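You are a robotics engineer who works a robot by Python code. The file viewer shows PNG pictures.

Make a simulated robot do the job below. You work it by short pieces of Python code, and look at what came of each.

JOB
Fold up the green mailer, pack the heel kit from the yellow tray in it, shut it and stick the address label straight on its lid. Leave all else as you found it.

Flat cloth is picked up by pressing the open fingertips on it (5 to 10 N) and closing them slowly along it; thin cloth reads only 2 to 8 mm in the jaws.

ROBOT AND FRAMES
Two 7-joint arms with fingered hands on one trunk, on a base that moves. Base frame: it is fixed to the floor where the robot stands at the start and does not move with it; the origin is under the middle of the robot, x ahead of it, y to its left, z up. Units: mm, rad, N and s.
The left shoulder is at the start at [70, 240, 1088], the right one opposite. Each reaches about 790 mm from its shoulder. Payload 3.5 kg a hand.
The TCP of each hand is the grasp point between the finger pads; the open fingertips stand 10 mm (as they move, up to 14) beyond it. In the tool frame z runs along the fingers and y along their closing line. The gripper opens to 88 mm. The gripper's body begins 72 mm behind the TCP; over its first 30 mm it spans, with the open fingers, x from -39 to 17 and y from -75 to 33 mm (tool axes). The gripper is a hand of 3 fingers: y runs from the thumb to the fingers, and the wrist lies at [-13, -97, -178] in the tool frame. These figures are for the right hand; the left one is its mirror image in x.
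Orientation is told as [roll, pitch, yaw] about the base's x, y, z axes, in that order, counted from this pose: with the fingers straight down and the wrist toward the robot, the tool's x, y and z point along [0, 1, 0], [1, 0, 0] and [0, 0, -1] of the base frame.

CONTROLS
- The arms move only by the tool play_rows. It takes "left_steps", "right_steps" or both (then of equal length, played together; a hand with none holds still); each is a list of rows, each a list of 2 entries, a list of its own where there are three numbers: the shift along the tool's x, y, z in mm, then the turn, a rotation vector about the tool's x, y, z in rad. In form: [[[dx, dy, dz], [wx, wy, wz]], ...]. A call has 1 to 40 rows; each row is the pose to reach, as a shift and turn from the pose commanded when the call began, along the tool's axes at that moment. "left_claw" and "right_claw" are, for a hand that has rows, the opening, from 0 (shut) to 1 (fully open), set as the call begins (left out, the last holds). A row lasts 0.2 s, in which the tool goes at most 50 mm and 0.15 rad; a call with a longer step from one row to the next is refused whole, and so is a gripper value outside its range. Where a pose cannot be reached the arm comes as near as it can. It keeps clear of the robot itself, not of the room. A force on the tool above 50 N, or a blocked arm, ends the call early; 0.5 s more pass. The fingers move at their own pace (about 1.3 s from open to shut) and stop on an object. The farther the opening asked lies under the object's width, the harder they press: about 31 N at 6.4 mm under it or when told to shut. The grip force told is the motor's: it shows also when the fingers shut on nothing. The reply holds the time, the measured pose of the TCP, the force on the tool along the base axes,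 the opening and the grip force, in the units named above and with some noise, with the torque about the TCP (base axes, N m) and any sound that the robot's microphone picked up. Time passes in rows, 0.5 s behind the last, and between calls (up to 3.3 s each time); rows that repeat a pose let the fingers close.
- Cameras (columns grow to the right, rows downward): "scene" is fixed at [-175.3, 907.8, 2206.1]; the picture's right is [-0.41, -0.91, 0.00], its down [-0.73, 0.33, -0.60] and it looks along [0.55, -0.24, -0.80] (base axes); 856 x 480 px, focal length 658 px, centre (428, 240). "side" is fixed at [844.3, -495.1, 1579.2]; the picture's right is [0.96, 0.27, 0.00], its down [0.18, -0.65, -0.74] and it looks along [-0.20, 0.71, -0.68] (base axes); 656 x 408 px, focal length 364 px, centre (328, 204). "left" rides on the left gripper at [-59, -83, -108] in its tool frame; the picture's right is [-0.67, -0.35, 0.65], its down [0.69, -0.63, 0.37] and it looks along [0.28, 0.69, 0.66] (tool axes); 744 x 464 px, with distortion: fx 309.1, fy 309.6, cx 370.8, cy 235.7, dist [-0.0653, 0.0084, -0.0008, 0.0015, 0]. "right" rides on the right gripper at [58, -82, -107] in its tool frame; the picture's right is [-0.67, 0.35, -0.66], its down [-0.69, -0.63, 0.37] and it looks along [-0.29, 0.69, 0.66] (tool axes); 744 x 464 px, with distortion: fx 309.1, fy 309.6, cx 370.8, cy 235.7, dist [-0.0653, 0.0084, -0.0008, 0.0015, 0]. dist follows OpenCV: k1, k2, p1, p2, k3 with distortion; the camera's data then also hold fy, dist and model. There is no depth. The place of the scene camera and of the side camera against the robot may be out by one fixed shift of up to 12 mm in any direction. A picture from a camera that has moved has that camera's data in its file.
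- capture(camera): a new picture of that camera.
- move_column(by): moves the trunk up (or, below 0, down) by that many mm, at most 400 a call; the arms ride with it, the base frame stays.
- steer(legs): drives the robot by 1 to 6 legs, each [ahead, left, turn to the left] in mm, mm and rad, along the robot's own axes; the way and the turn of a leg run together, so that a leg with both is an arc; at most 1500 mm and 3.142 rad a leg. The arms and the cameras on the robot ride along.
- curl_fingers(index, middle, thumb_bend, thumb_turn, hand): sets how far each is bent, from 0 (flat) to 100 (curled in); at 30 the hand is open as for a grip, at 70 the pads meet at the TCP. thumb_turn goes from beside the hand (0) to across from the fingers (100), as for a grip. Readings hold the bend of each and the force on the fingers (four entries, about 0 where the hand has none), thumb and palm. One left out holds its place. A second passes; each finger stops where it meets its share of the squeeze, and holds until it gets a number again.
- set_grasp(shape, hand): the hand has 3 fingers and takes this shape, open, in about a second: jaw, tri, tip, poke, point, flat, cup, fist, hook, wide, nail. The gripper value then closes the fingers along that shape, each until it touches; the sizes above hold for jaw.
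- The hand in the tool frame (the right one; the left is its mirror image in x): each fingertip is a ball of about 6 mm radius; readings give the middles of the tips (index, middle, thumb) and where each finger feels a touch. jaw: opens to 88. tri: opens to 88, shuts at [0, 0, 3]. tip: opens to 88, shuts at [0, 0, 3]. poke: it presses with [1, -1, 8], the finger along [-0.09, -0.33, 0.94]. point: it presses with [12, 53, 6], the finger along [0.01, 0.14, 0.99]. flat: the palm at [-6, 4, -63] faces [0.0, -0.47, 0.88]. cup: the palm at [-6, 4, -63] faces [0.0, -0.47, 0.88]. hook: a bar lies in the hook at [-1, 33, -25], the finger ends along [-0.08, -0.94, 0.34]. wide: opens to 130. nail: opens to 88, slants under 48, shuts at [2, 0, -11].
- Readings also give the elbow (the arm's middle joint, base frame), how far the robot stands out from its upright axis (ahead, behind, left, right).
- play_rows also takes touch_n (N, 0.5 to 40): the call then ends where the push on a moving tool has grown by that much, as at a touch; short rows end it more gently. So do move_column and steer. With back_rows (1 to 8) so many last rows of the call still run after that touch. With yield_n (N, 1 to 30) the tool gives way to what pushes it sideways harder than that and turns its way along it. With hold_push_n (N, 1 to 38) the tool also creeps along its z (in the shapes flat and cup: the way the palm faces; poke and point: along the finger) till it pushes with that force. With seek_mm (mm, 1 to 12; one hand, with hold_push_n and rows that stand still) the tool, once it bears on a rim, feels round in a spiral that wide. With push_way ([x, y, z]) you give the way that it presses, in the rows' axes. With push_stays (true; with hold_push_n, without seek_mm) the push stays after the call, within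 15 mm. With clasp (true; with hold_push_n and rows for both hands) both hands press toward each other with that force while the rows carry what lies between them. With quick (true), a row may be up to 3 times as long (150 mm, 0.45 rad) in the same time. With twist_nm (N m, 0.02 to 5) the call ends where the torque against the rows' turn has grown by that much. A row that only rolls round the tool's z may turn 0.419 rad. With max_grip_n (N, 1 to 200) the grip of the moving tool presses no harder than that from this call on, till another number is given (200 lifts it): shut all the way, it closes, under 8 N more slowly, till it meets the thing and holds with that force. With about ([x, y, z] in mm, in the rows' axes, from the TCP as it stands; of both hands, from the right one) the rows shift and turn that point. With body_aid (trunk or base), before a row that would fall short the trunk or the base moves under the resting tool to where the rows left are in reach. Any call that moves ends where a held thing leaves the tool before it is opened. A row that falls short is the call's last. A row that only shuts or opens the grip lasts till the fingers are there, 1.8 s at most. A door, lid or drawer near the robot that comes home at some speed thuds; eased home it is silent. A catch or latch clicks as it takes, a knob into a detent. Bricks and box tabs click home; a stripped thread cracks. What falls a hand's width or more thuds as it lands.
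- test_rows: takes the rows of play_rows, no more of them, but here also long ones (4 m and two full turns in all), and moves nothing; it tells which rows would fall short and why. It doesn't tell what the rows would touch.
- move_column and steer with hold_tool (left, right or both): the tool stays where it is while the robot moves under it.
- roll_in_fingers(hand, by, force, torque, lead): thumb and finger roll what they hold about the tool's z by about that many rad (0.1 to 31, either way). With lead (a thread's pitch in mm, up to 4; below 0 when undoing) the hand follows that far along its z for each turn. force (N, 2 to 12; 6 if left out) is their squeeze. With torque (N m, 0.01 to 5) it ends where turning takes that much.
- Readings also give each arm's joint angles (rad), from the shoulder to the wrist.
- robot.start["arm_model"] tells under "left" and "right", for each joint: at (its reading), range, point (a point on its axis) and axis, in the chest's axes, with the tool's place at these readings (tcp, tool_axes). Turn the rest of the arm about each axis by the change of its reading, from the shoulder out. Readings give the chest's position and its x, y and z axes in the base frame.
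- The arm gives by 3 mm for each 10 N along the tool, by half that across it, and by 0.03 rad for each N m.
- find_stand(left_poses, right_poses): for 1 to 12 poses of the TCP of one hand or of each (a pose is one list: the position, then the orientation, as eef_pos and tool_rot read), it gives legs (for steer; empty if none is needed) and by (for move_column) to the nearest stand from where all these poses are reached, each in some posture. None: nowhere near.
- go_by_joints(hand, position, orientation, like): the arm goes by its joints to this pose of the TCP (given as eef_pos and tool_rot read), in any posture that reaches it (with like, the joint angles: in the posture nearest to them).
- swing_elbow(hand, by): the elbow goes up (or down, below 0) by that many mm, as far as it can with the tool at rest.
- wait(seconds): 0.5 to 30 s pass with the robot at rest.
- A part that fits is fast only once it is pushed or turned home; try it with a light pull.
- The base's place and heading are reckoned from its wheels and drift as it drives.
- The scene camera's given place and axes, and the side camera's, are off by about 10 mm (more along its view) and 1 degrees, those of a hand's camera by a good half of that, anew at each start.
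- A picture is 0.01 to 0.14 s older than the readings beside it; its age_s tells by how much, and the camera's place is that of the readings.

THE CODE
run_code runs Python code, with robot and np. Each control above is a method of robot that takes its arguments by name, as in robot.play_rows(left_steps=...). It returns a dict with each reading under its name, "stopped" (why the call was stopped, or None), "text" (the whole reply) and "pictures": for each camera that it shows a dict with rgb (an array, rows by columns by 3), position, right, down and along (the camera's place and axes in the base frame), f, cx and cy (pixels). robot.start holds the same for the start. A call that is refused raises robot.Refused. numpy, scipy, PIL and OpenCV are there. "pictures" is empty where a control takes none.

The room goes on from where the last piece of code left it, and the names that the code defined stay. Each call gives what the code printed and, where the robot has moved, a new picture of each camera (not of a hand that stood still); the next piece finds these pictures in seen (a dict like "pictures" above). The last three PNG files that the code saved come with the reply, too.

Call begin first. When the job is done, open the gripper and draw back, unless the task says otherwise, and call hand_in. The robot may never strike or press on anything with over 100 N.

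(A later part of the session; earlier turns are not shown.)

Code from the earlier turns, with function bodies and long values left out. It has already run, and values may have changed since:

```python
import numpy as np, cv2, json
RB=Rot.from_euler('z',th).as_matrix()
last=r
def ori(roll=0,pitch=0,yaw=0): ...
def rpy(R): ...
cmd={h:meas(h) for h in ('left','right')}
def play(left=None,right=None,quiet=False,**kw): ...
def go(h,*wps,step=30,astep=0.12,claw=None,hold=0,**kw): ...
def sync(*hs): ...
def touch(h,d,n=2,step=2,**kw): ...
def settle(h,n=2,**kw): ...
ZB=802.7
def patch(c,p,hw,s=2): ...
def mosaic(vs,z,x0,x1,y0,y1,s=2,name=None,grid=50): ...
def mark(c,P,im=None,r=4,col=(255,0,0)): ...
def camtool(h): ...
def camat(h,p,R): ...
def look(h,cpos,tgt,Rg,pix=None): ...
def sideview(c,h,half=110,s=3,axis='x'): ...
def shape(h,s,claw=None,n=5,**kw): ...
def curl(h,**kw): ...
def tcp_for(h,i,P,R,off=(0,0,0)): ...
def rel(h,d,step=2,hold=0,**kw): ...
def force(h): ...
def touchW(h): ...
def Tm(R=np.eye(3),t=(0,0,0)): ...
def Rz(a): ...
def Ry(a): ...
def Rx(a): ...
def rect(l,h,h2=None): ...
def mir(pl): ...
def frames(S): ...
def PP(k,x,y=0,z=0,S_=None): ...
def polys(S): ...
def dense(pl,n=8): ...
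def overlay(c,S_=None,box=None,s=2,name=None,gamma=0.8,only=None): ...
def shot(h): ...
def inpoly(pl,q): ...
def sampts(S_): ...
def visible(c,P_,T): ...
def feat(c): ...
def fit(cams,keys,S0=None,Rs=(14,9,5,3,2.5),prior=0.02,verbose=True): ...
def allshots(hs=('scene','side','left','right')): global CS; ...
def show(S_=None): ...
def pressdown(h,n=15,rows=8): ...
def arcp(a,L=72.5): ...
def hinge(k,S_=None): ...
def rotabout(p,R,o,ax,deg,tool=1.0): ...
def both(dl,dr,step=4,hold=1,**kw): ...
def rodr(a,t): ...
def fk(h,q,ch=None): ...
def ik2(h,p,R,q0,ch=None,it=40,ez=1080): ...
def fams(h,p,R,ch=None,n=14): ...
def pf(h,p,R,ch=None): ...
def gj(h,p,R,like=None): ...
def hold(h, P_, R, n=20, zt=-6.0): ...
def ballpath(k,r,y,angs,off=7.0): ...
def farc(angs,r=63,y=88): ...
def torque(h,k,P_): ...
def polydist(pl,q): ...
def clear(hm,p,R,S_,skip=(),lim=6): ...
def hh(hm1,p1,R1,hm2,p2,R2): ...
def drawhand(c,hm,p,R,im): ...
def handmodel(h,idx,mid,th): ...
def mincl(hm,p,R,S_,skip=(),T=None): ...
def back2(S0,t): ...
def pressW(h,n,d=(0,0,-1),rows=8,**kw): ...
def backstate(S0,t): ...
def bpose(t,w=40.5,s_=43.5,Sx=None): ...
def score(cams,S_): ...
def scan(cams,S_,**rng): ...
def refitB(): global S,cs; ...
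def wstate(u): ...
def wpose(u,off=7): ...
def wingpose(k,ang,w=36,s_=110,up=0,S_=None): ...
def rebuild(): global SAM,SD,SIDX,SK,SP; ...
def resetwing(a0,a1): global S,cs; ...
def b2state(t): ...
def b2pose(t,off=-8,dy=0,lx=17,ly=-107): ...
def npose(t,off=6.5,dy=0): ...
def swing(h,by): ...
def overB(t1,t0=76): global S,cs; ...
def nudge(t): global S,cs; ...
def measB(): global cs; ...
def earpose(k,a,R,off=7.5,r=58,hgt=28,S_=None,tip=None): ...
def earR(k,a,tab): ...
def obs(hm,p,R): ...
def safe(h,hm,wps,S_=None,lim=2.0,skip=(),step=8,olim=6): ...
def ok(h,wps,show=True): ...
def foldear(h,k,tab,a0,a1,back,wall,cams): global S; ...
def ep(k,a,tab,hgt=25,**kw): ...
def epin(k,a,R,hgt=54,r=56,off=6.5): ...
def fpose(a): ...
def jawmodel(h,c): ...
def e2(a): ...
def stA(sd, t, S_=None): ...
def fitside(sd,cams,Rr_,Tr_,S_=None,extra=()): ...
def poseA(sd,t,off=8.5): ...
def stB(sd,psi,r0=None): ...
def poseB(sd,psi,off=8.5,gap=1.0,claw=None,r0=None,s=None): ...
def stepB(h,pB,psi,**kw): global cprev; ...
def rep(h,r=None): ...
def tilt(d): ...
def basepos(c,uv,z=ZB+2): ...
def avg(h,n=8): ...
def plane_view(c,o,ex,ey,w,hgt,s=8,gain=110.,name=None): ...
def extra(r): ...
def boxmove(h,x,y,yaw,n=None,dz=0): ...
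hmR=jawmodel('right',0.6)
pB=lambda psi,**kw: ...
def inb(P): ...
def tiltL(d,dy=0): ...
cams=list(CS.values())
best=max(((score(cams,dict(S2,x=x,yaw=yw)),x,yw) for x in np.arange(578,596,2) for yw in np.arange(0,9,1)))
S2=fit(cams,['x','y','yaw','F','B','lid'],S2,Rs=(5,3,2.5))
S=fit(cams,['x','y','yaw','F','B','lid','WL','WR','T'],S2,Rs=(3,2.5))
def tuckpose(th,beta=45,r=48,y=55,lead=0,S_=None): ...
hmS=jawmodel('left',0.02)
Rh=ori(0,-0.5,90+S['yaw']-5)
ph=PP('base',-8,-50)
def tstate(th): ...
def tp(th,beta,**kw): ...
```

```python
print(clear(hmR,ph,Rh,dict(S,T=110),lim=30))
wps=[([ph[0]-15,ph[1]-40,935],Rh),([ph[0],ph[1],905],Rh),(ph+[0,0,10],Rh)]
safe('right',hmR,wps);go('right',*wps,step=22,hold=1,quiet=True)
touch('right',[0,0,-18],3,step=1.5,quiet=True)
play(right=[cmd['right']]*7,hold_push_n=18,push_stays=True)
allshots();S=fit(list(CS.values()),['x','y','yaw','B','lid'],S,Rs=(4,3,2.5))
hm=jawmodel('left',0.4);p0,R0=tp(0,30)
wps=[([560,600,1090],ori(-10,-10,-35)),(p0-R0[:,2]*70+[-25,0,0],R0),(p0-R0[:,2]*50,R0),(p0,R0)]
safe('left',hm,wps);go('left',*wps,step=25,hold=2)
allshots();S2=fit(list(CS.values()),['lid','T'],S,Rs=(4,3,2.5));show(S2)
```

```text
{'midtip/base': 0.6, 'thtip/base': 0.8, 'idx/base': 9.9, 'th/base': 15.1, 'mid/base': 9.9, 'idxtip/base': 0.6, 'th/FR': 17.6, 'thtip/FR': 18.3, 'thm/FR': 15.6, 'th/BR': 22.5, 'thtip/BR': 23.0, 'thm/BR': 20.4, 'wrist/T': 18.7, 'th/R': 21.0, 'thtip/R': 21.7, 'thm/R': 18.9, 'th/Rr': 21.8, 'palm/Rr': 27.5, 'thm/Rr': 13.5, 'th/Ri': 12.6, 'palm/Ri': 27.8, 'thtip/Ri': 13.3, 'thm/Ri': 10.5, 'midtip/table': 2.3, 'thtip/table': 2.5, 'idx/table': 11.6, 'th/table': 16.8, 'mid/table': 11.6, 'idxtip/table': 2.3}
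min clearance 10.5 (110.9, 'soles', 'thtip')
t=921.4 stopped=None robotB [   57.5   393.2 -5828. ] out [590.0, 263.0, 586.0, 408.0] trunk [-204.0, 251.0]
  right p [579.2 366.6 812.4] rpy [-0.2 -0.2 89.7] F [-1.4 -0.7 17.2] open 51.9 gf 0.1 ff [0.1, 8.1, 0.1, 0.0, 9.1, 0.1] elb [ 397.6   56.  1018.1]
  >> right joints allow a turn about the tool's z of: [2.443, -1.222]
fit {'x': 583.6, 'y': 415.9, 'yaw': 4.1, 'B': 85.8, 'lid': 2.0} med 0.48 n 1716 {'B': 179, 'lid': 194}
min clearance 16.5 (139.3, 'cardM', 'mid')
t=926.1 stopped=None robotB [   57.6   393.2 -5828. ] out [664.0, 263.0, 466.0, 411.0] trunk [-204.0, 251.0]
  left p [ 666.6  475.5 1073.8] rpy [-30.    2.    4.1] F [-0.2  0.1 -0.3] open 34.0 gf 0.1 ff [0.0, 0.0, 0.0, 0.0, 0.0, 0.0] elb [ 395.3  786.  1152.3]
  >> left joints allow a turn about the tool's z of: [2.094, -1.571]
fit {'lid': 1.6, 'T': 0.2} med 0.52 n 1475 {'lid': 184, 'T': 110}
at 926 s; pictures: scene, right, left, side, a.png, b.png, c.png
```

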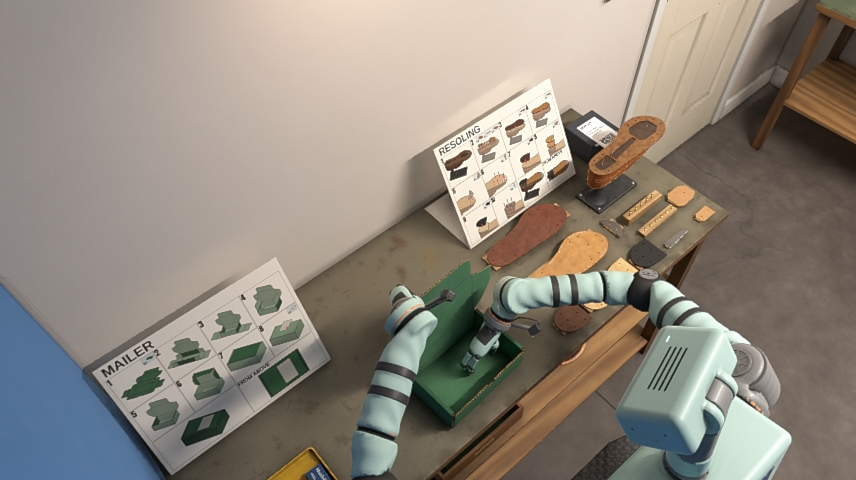

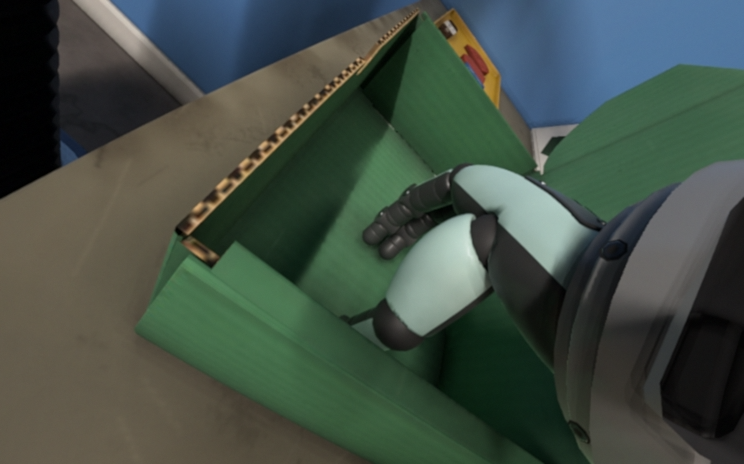

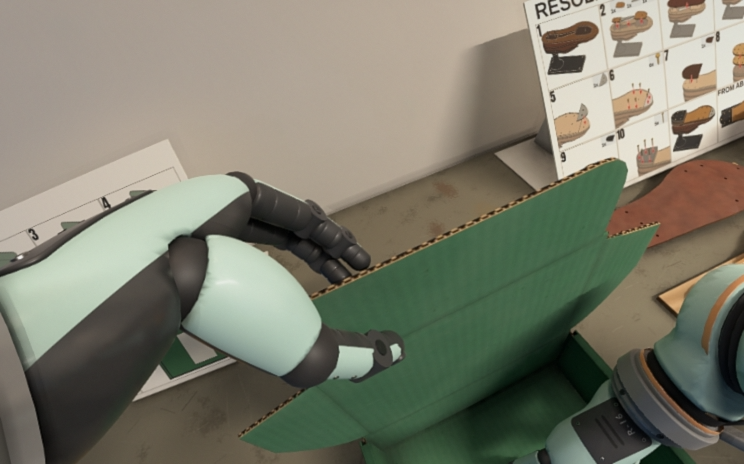

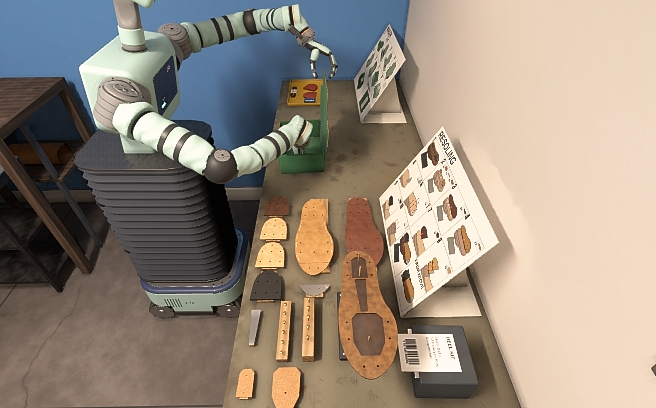

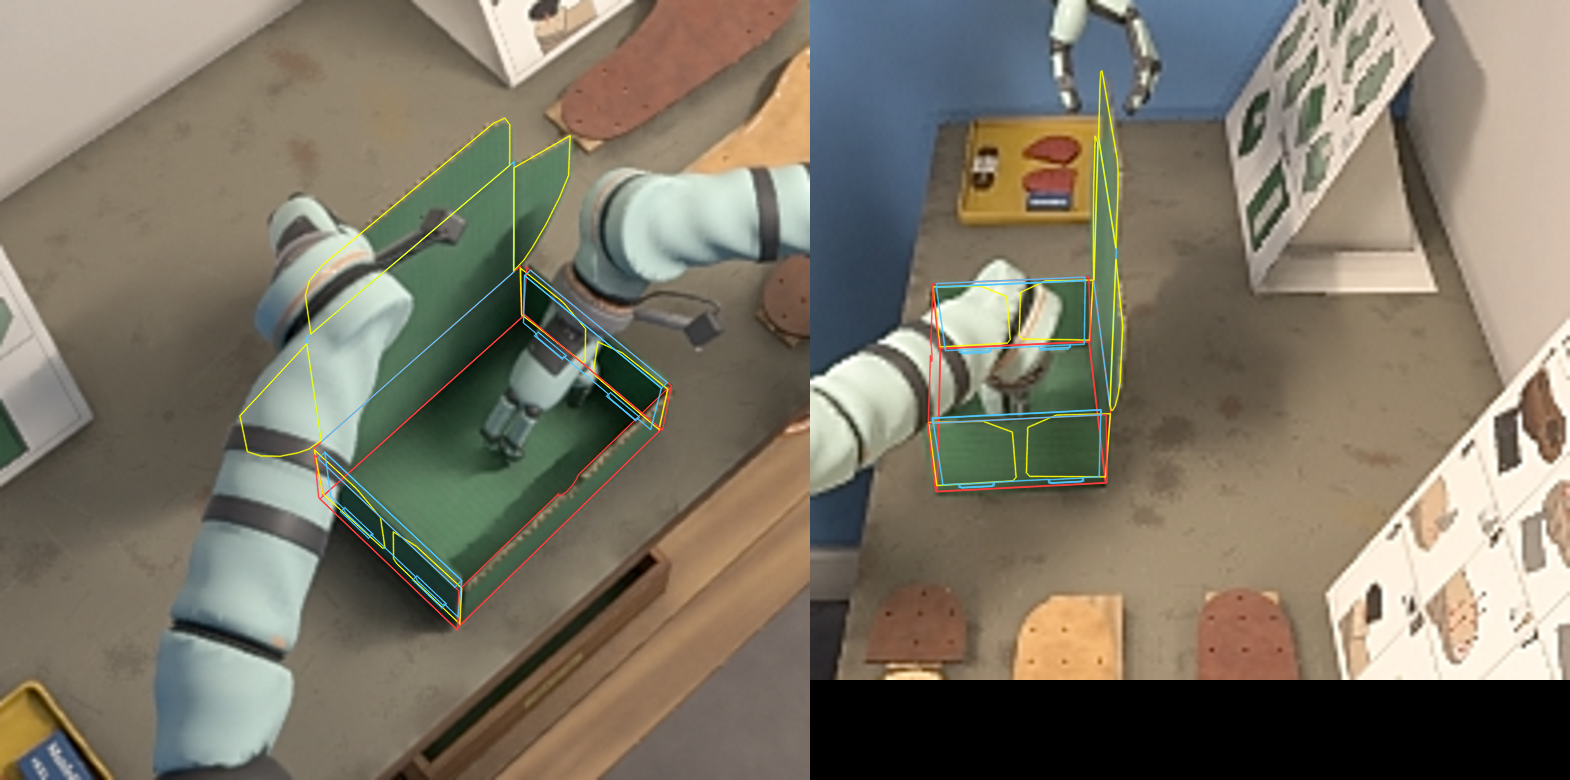

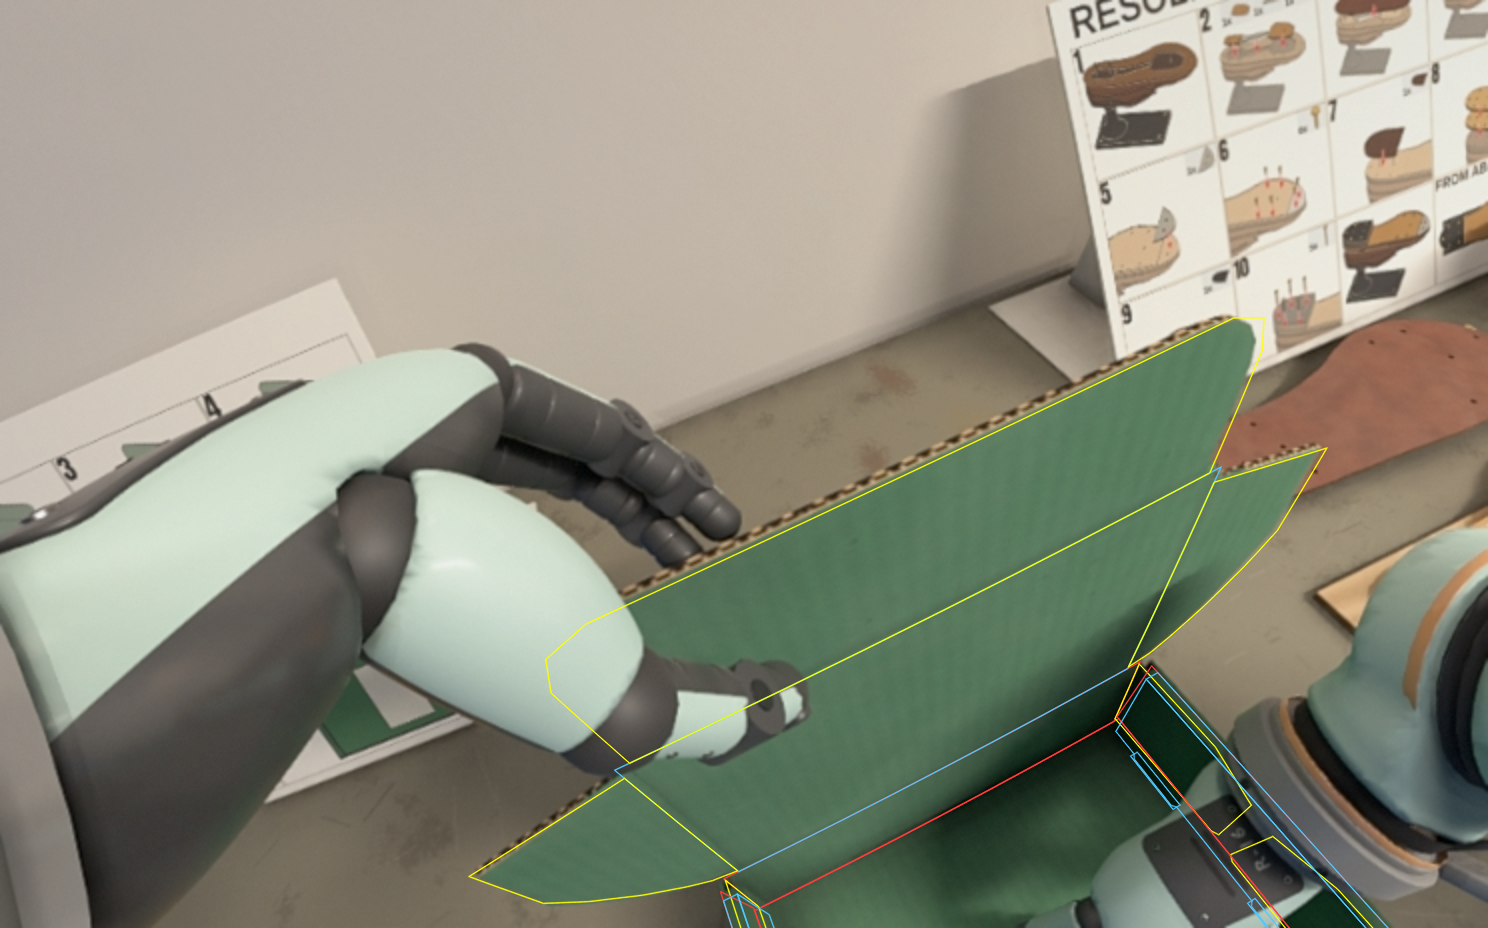

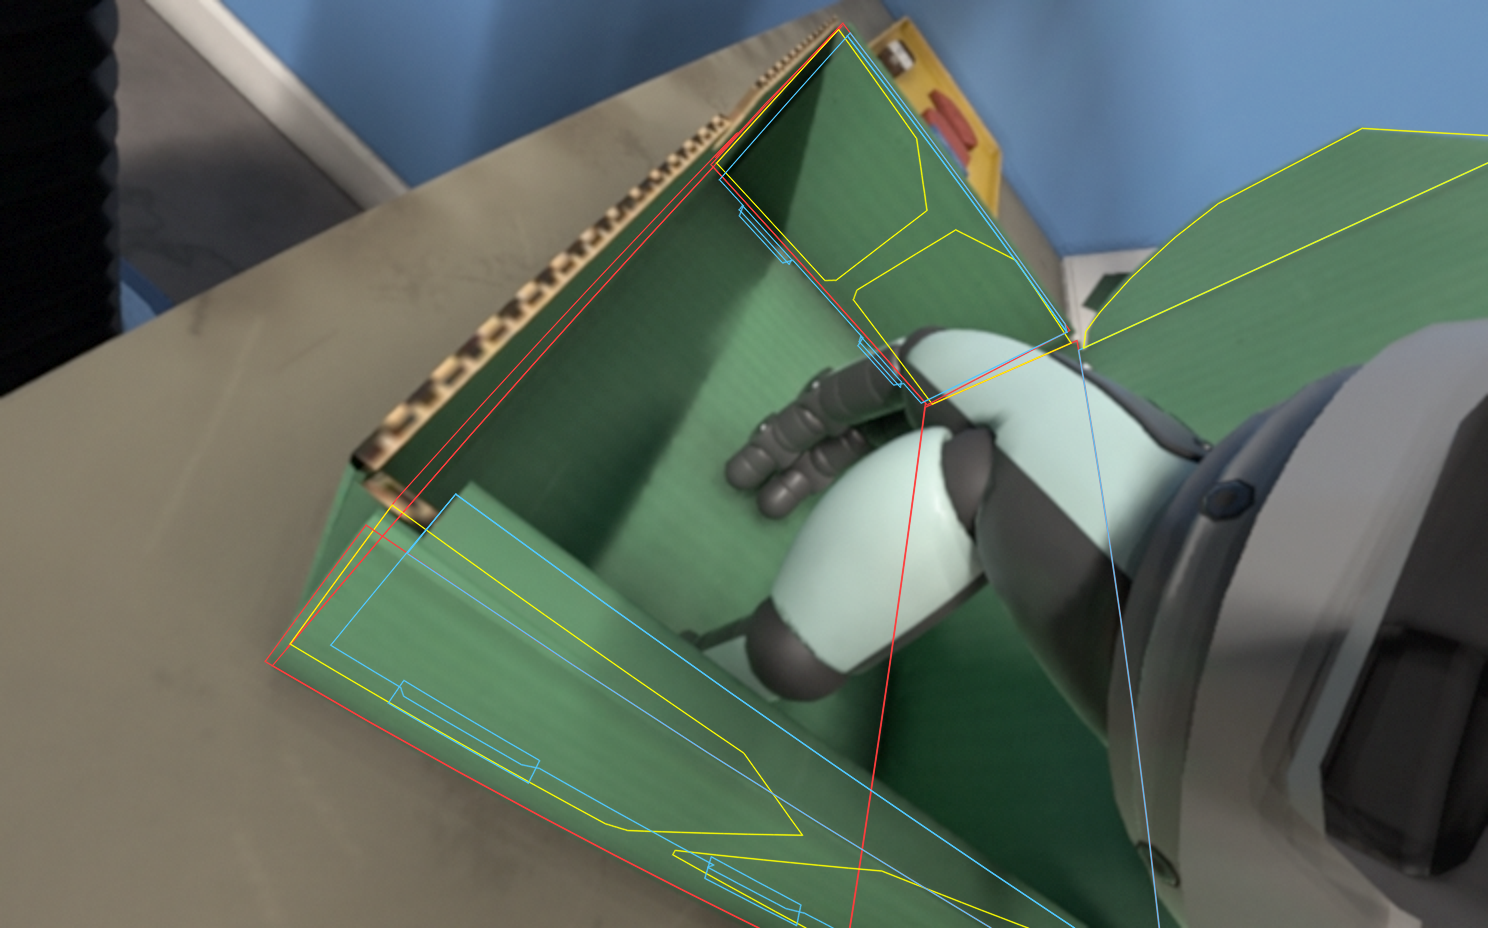

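```python
th=float(np.arctan2(RB[1,0],RB[0,0]));print(th)
S.update(B=87,lid=0.3)
r=play(left=[tp(0,30)]*5,left_claw=0.0,max_grip_n=26,quiet=True);rep('left')
for a0,a1 in ((0,15),(15,30),(30,45)):
    r=play(left=[tp(a,30) for a in np.linspace(a0,a1,6)[1:]]+[tp(a1,30)]*2,quiet=True);print(a1,end='');rep('left')
    if r['stopped']: break
allshots();cams=list(CS.values());S2=scan(cams,tstate(45),lid=(-20,20),T=(10,65));S2=fit(cams,['lid','T'],S2,Rs=(5,3,2.5));show(S2)
```

```text
0.283
  F [-0.3  0.7  0.8] open 0.1 gf 18.2 ff [1.2, 0.4, 0.0, 0.0, 1.4, 0.0] tips [ 3.8  5.3 -8.8] None {}
15  F [-0.2 -0.1  1.6] open 0.1 gf 25.6 ff [20.4, 6.5, 0.1, 0.0, 27.0, 0.0] tips [ 3.8  3.9 -5.6] None {}
30  F [-1.   0.3  6. ] open 0.1 gf 25.9 ff [22.6, 6.8, 0.0, 0.0, 28.2, 0.0] tips [ 4.8  3.9 -5.2] None {}
45  F [-0.5 -0.6  8.3] open 0.1 gf 26.2 ff [22.2, 7.7, 0.0, 0.0, 26.8, 0.1] tips [ 4.8  3.9 -5.3] None {}
scan {'lid': 2.5, 'T': 22.0}
fit {'lid': 2.3, 'T': 22.8} med 0.5 n 1193 {'lid': 161, 'T': 71}
at 932 s; pictures: scene, left, side, a.png, b.png, c.png
```

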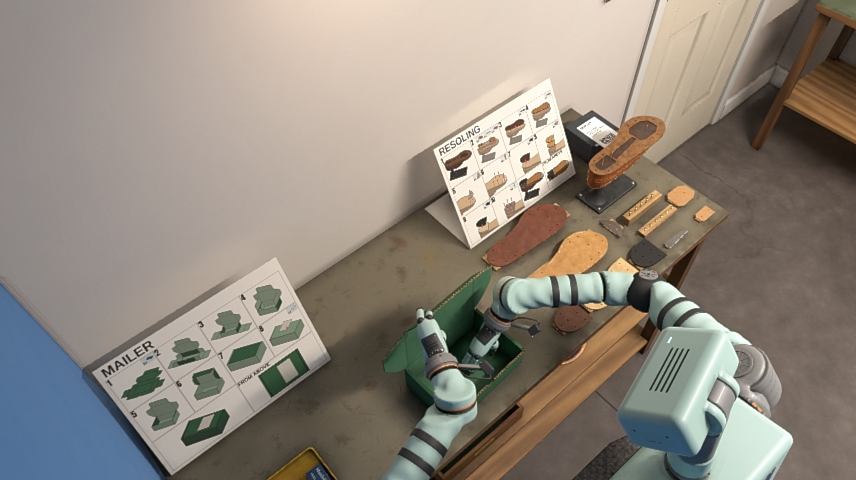

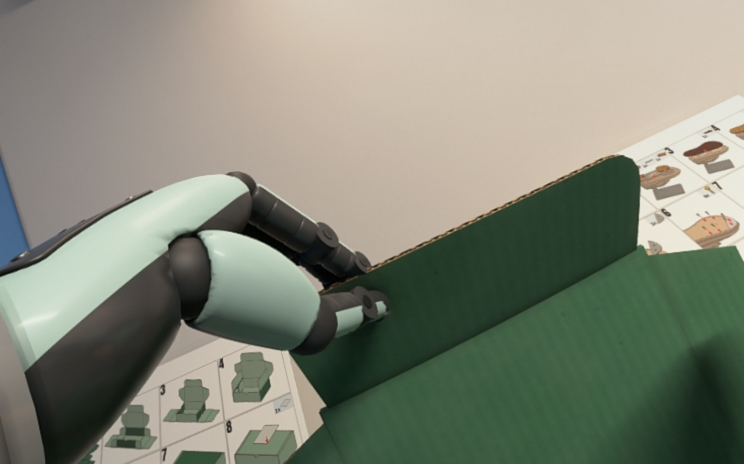

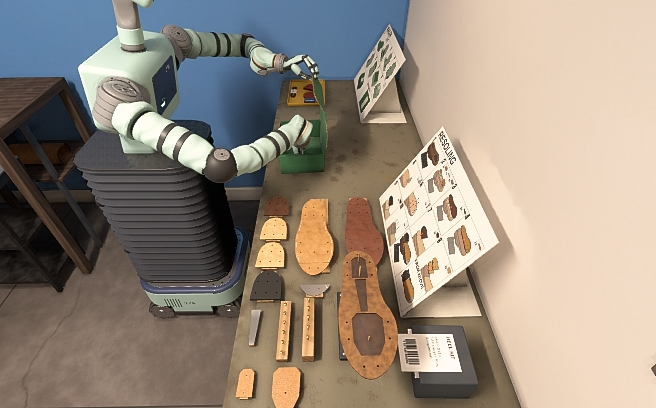

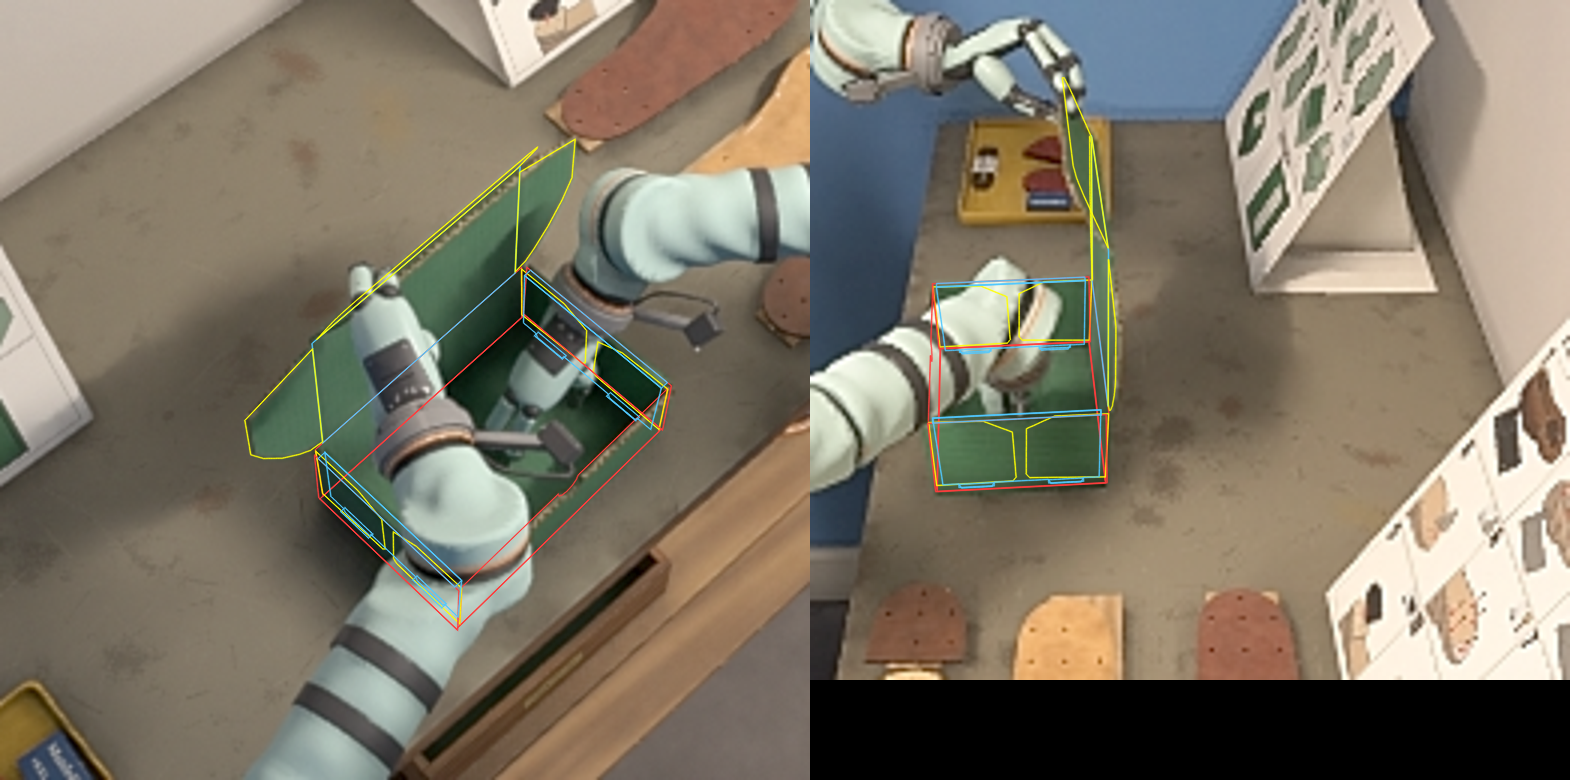

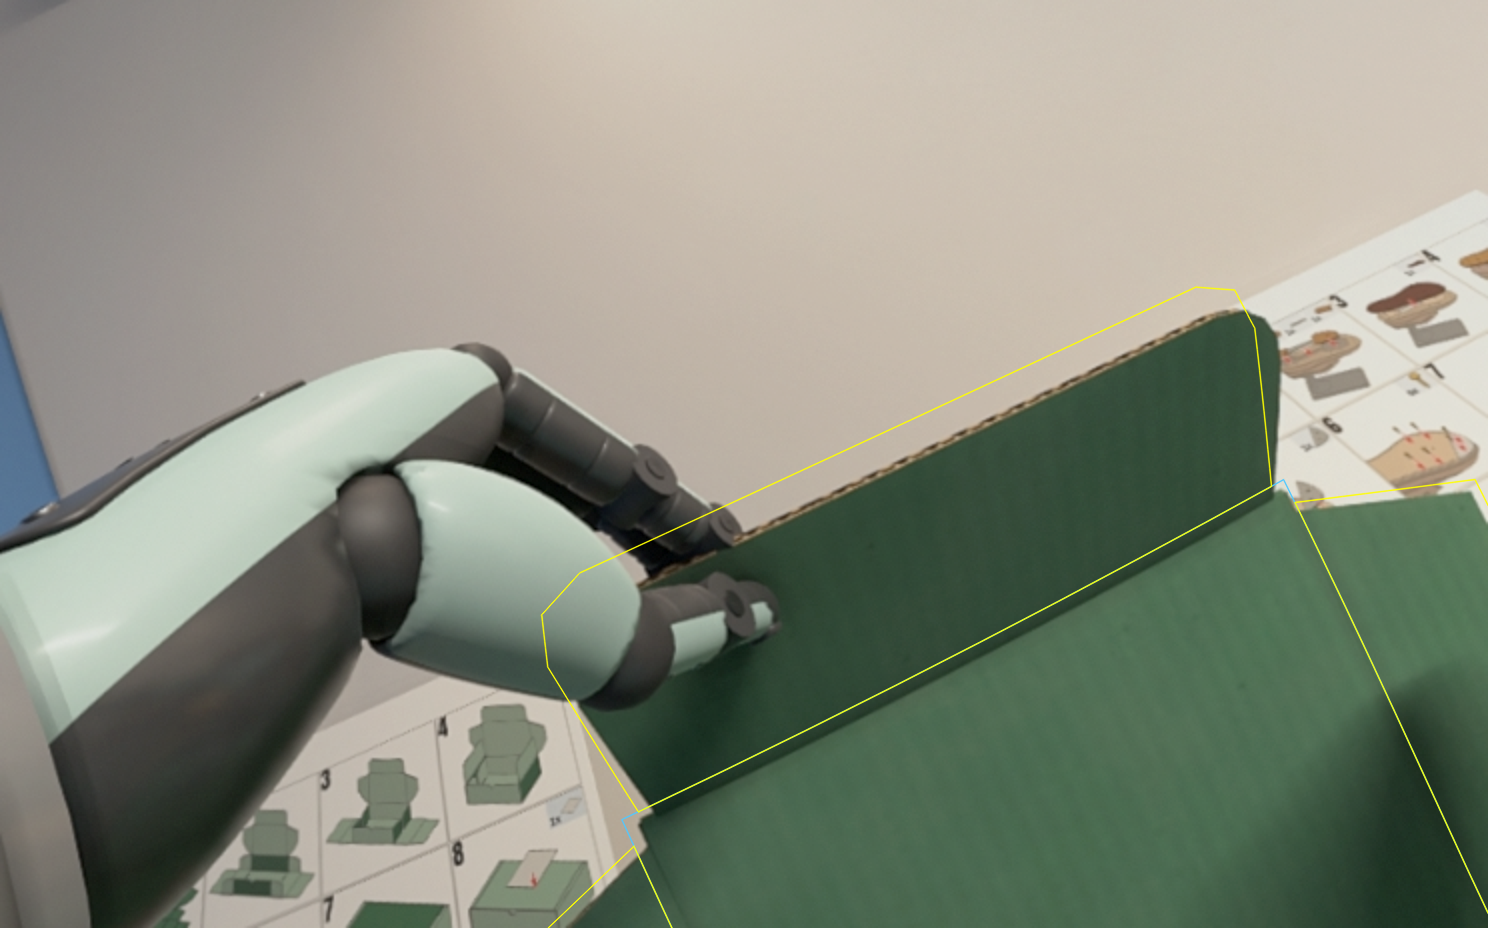

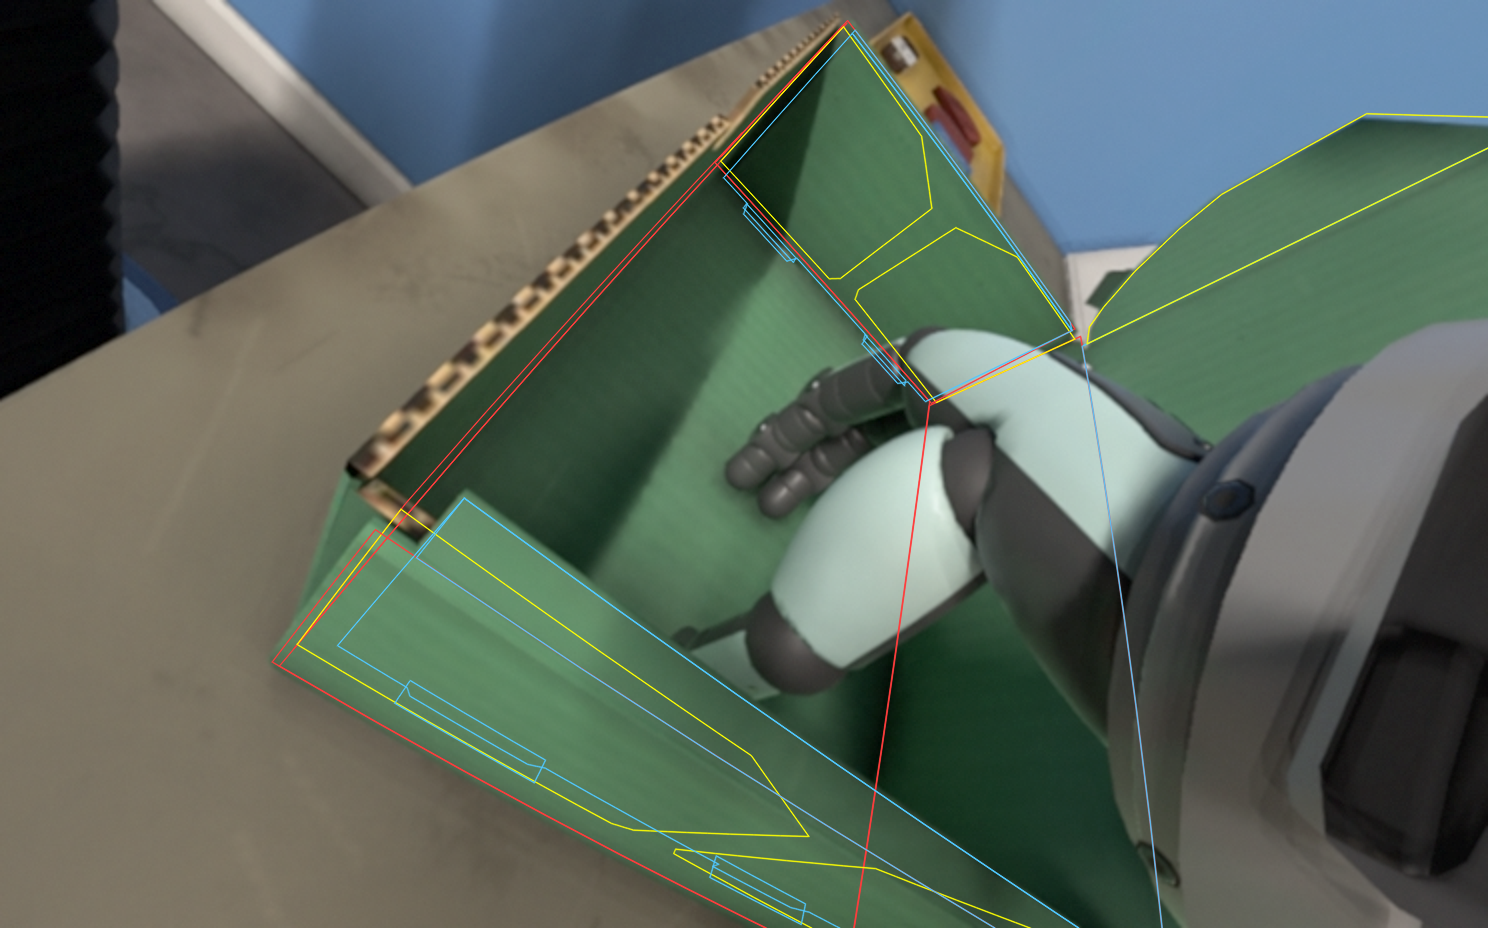

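```python
def fit2(cams,S_,k1,r1,k2,r2,step=3,extra=()):
    best=max((score(cams,dict(S_,**{k1:float(a),k2:float(b)})),a,b) for a in np.arange(r1[0],r1[1]+.1,step if len(r1)<3 else r1[2]) for b in np.arange(r2[0],r2[1]+.1,step if len(r2)<3 else r2[2]))
    return fit(cams,[k1,k2,*extra],dict(S_,**{k1:float(best[1]),k2:float(best[2])}),Rs=(4,3,2.5))
S2=fit2(cams,S,'lid',(-8,10,1.5),'T',(15,55))
for a0,a1 in ((45,60),(60,78),(78,95)):
    r=play(left=[tp(a,30) for a in np.linspace(a0,a1,6)[1:]]+[tp(a1,30)]*2,quiet=True);print(a1,end='');rep('left')
    if r['stopped']: break
allshots();cams=list(CS.values());S2=fit2(cams,S,'lid',(-18,6,1.5),'T',(65,105));show(S2)
```

```text
fit {'lid': 2.3, 'T': 22.6} med 0.5 n 1195 {'lid': 162, 'T': 72}
60  F [-1.4 -0.1  6.2] open 0.1 gf 26.4 ff [19.8, 8.1, 0.0, 0.1, 24.3, 0.0] tips [ 4.   4.6 -4. ] None {}
78  F [-0.7  0.3  5.3] open 0.1 gf 26.3 ff [19.8, 8.4, 0.1, 0.0, 24.0, 0.1] tips [ 3.5  4.6 -5.3] None {}
95  F [-0.6  1.   3.7] open 0.1 gf 25.6 ff [19.3, 8.0, 0.0, 0.0, 23.5, 0.1] tips [ 2.6  4.6 -5.6] None {}
fit {'lid': -10.6, 'T': 95.7} med 0.55 n 1219 {'lid': 165, 'T': 170}
at 937 s; pictures: scene, right, left, side, a.png, b.png, c.png
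```

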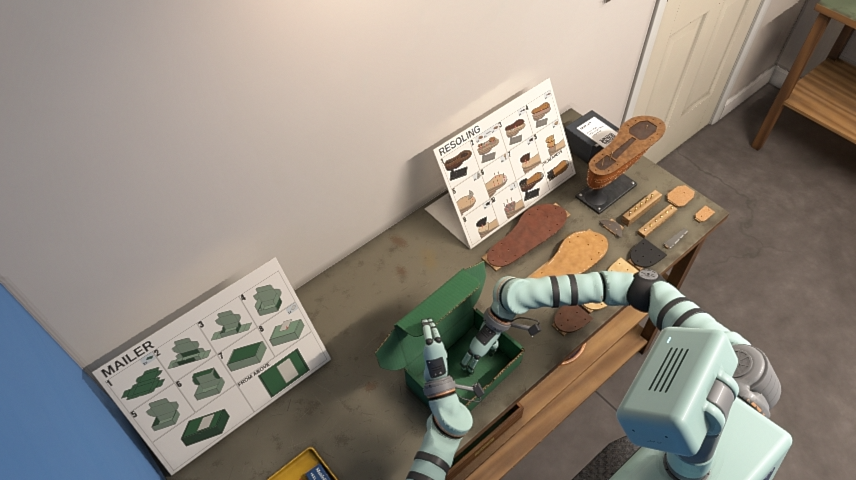

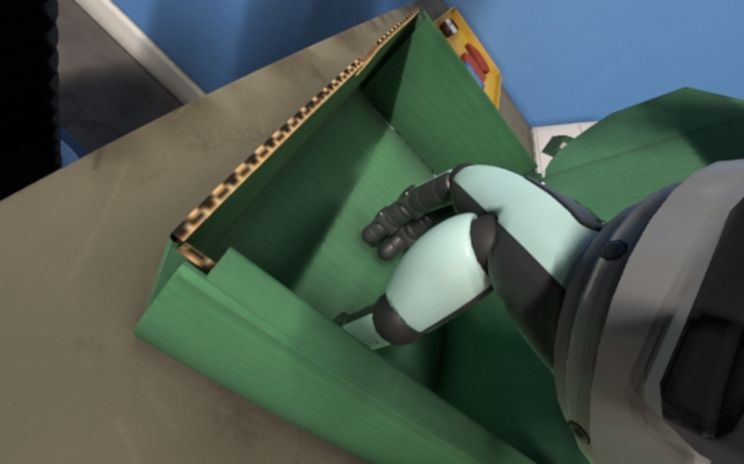

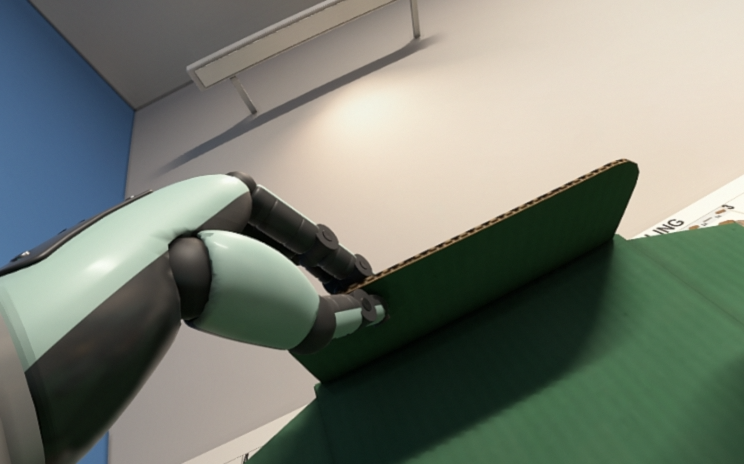

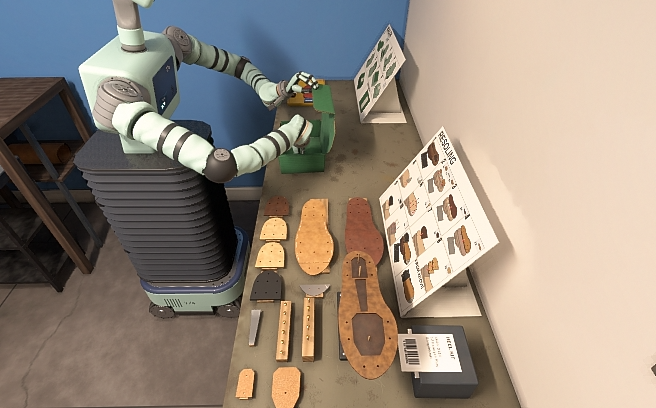

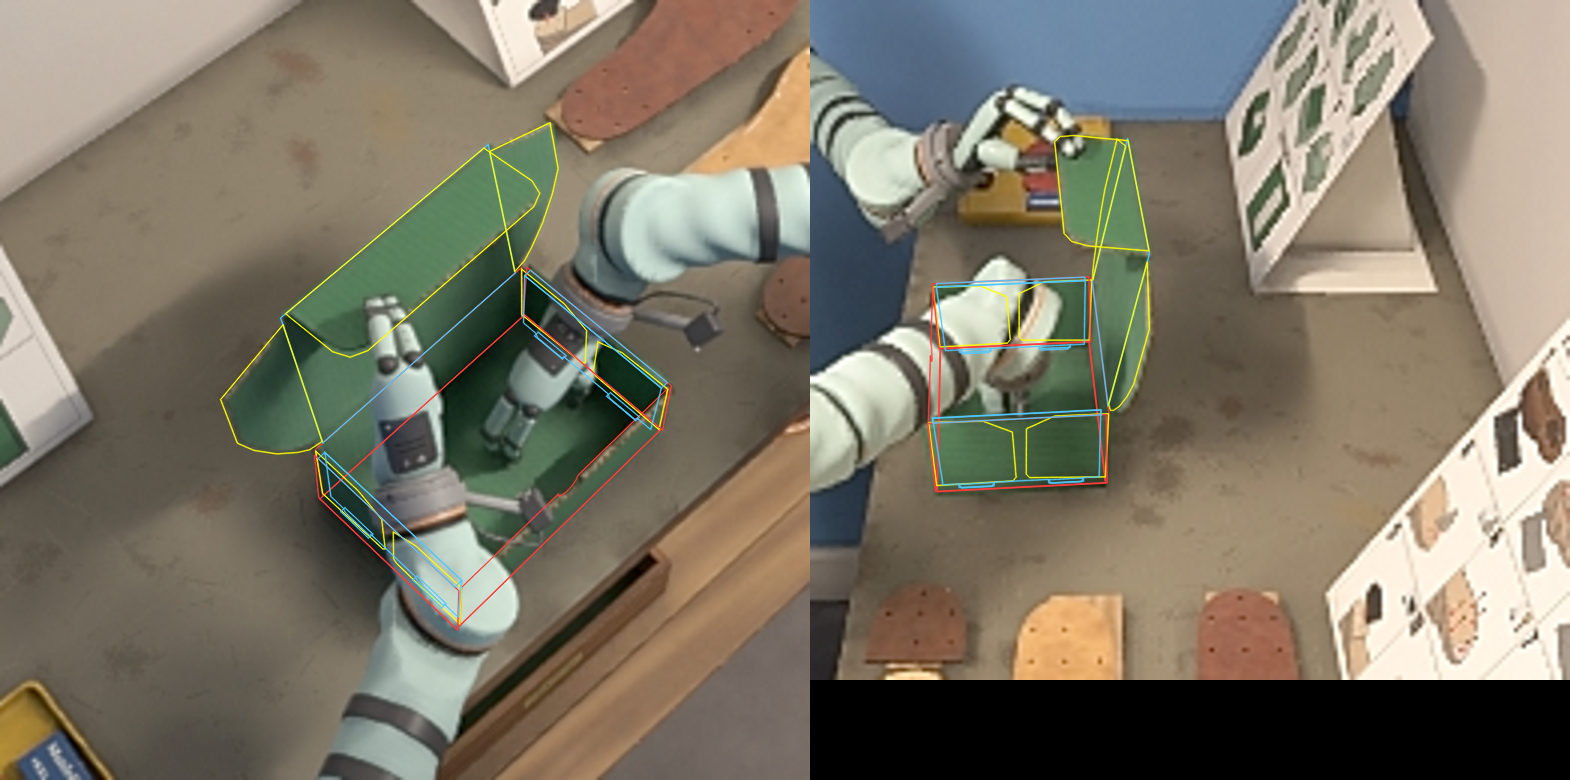

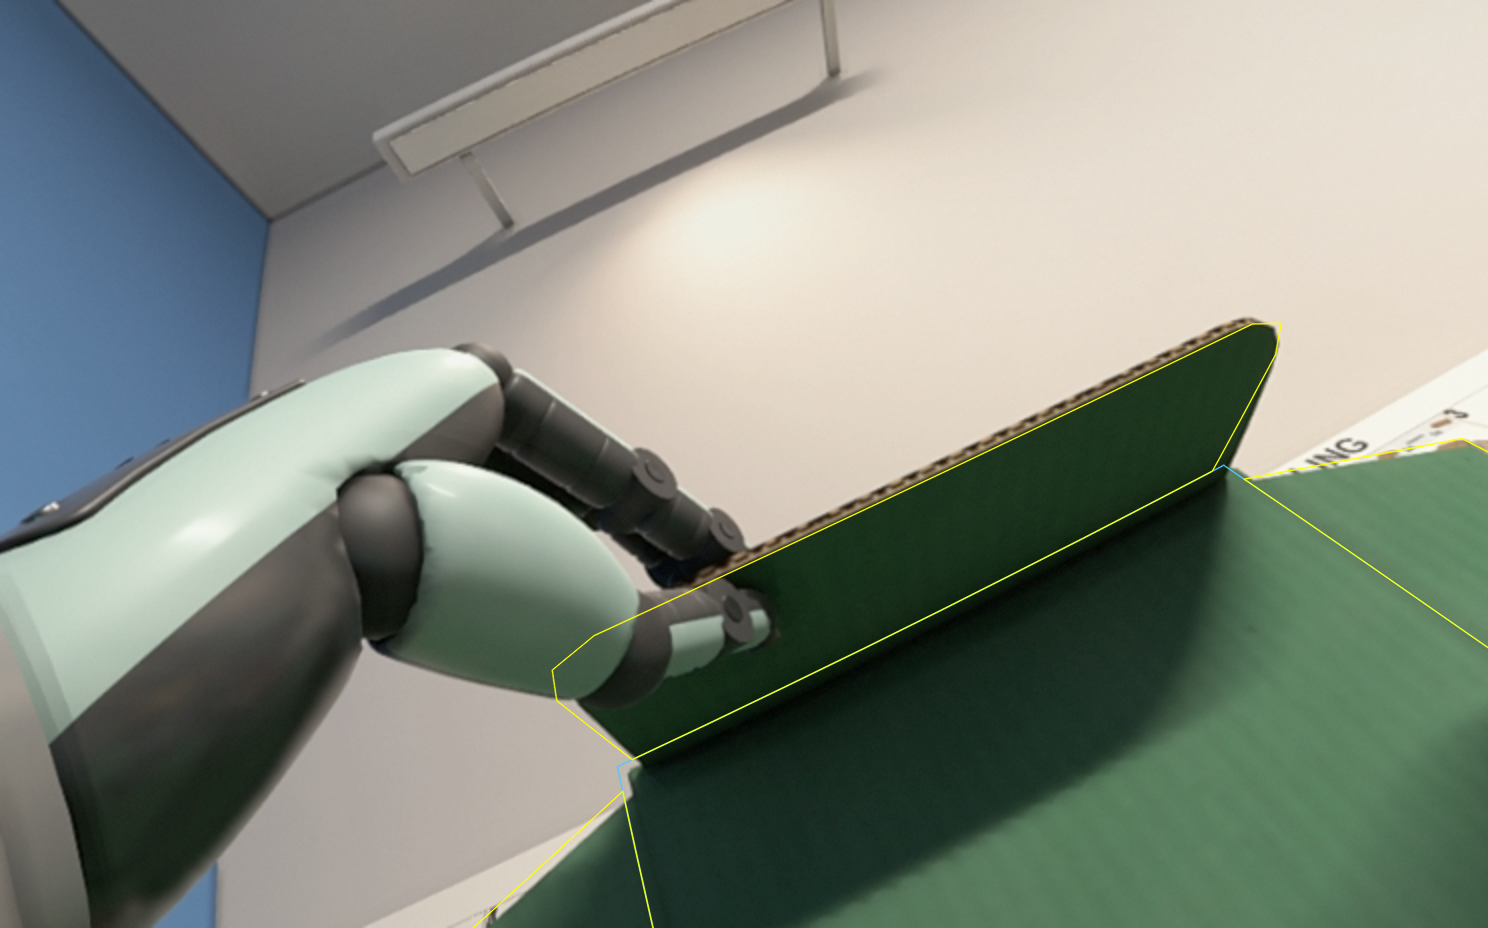

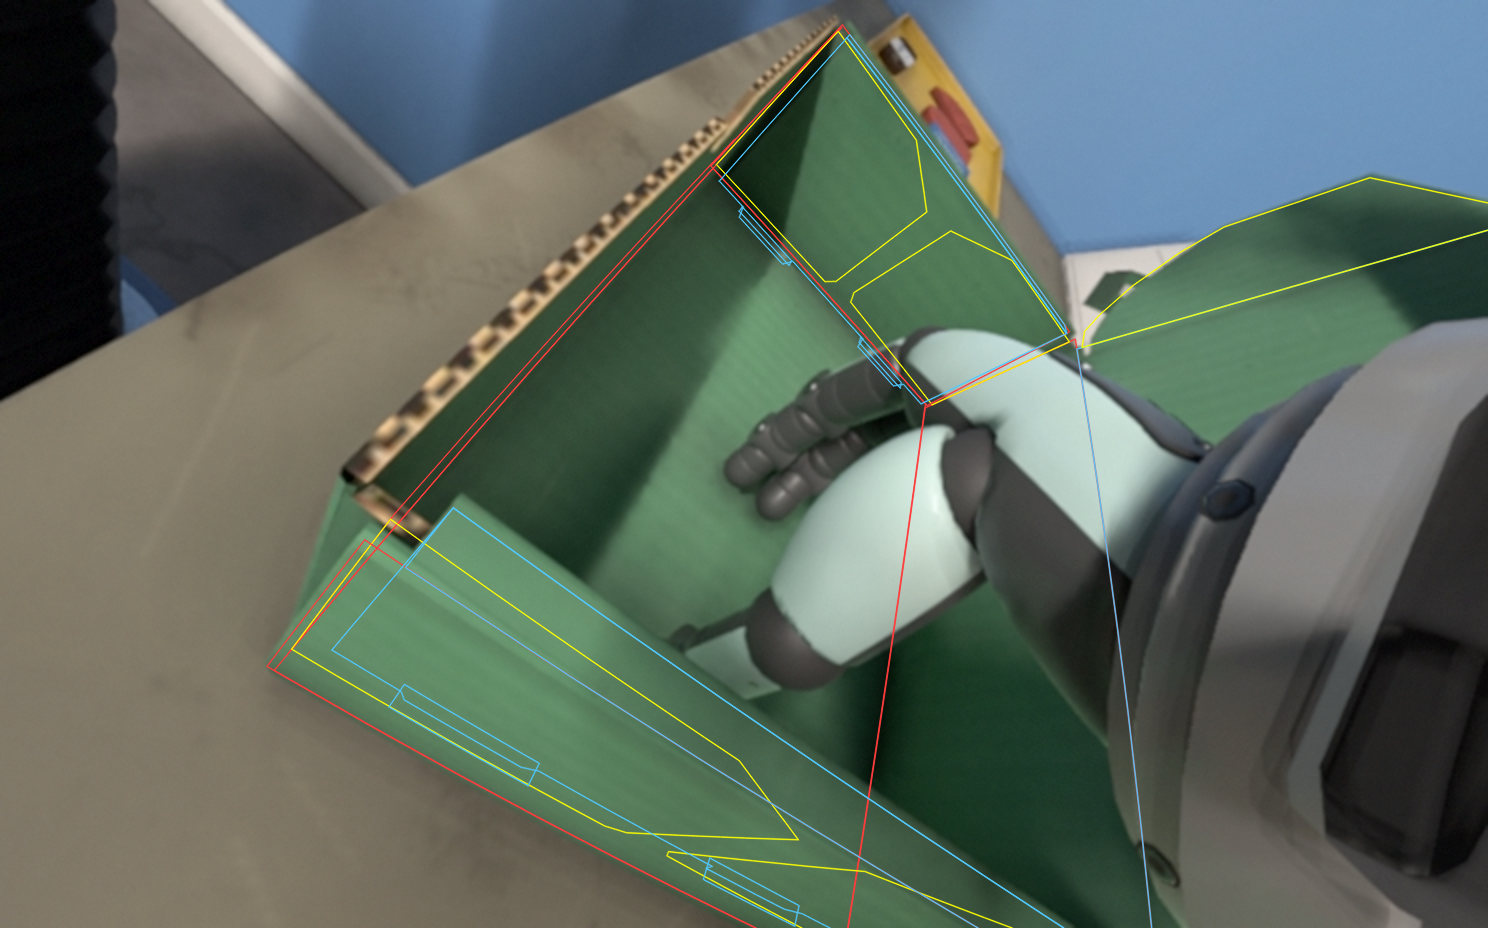

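```python
play(left=[tp(99,30)]*3,quiet=True)
def tq(th_,lid,lead=0): return tuckpose(th_,30,lead=lead,S_=dict(S,lid=lid))
for (a0,l0),(a1,l1) in (((99,-10.7),(80,-4)),((80,-4),(66,1))):
    r=play(left=[tq(a,l) for a,l in zip(np.linspace(a0,a1,6)[1:],np.linspace(l0,l1,6)[1:])]+[tq(a1,l1)]*2,quiet=True);print(a1,end='');rep('left')
settle('left',4,left_claw=0.4);rep('left')
p,R=cmd['left'];go('left',(p-R[:,2]*50,R),step=15,hold=1,quiet=True)
allshots();cams=list(CS.values());S2=fit2(cams,S,'lid',(-10,8,1.5),'T',(45,85));show(S2)
```

```text
80  F [ 0.3 -0.4  1.1] open 0.1 gf 25.9 ff [18.7, 6.9, 0.0, 0.1, 24.6, 0.1] tips [ 2.6  2.3 -5.6] None {}
66  F [0.3 0.6 0.7] open 0.1 gf 25.9 ff [18.3, 6.9, 0.0, 0.0, 24.5, 0.0] tips [ 2.6  2.3 -5.5] None {}
  F [-0.2 -0.5  0.2] open 34.6 gf 0.1 ff [0.1, 0.0, 0.1, 0.0, 0.0, 0.0] tips [ 23.6  24.8 -24.3] None {}
fit {'lid': -2.0, 'T': 66.9} med 0.5 n 1172 {'lid': 164, 'T': 151}
at 945 s; pictures: scene, right, left, side, a.png, b.png, c.png
```

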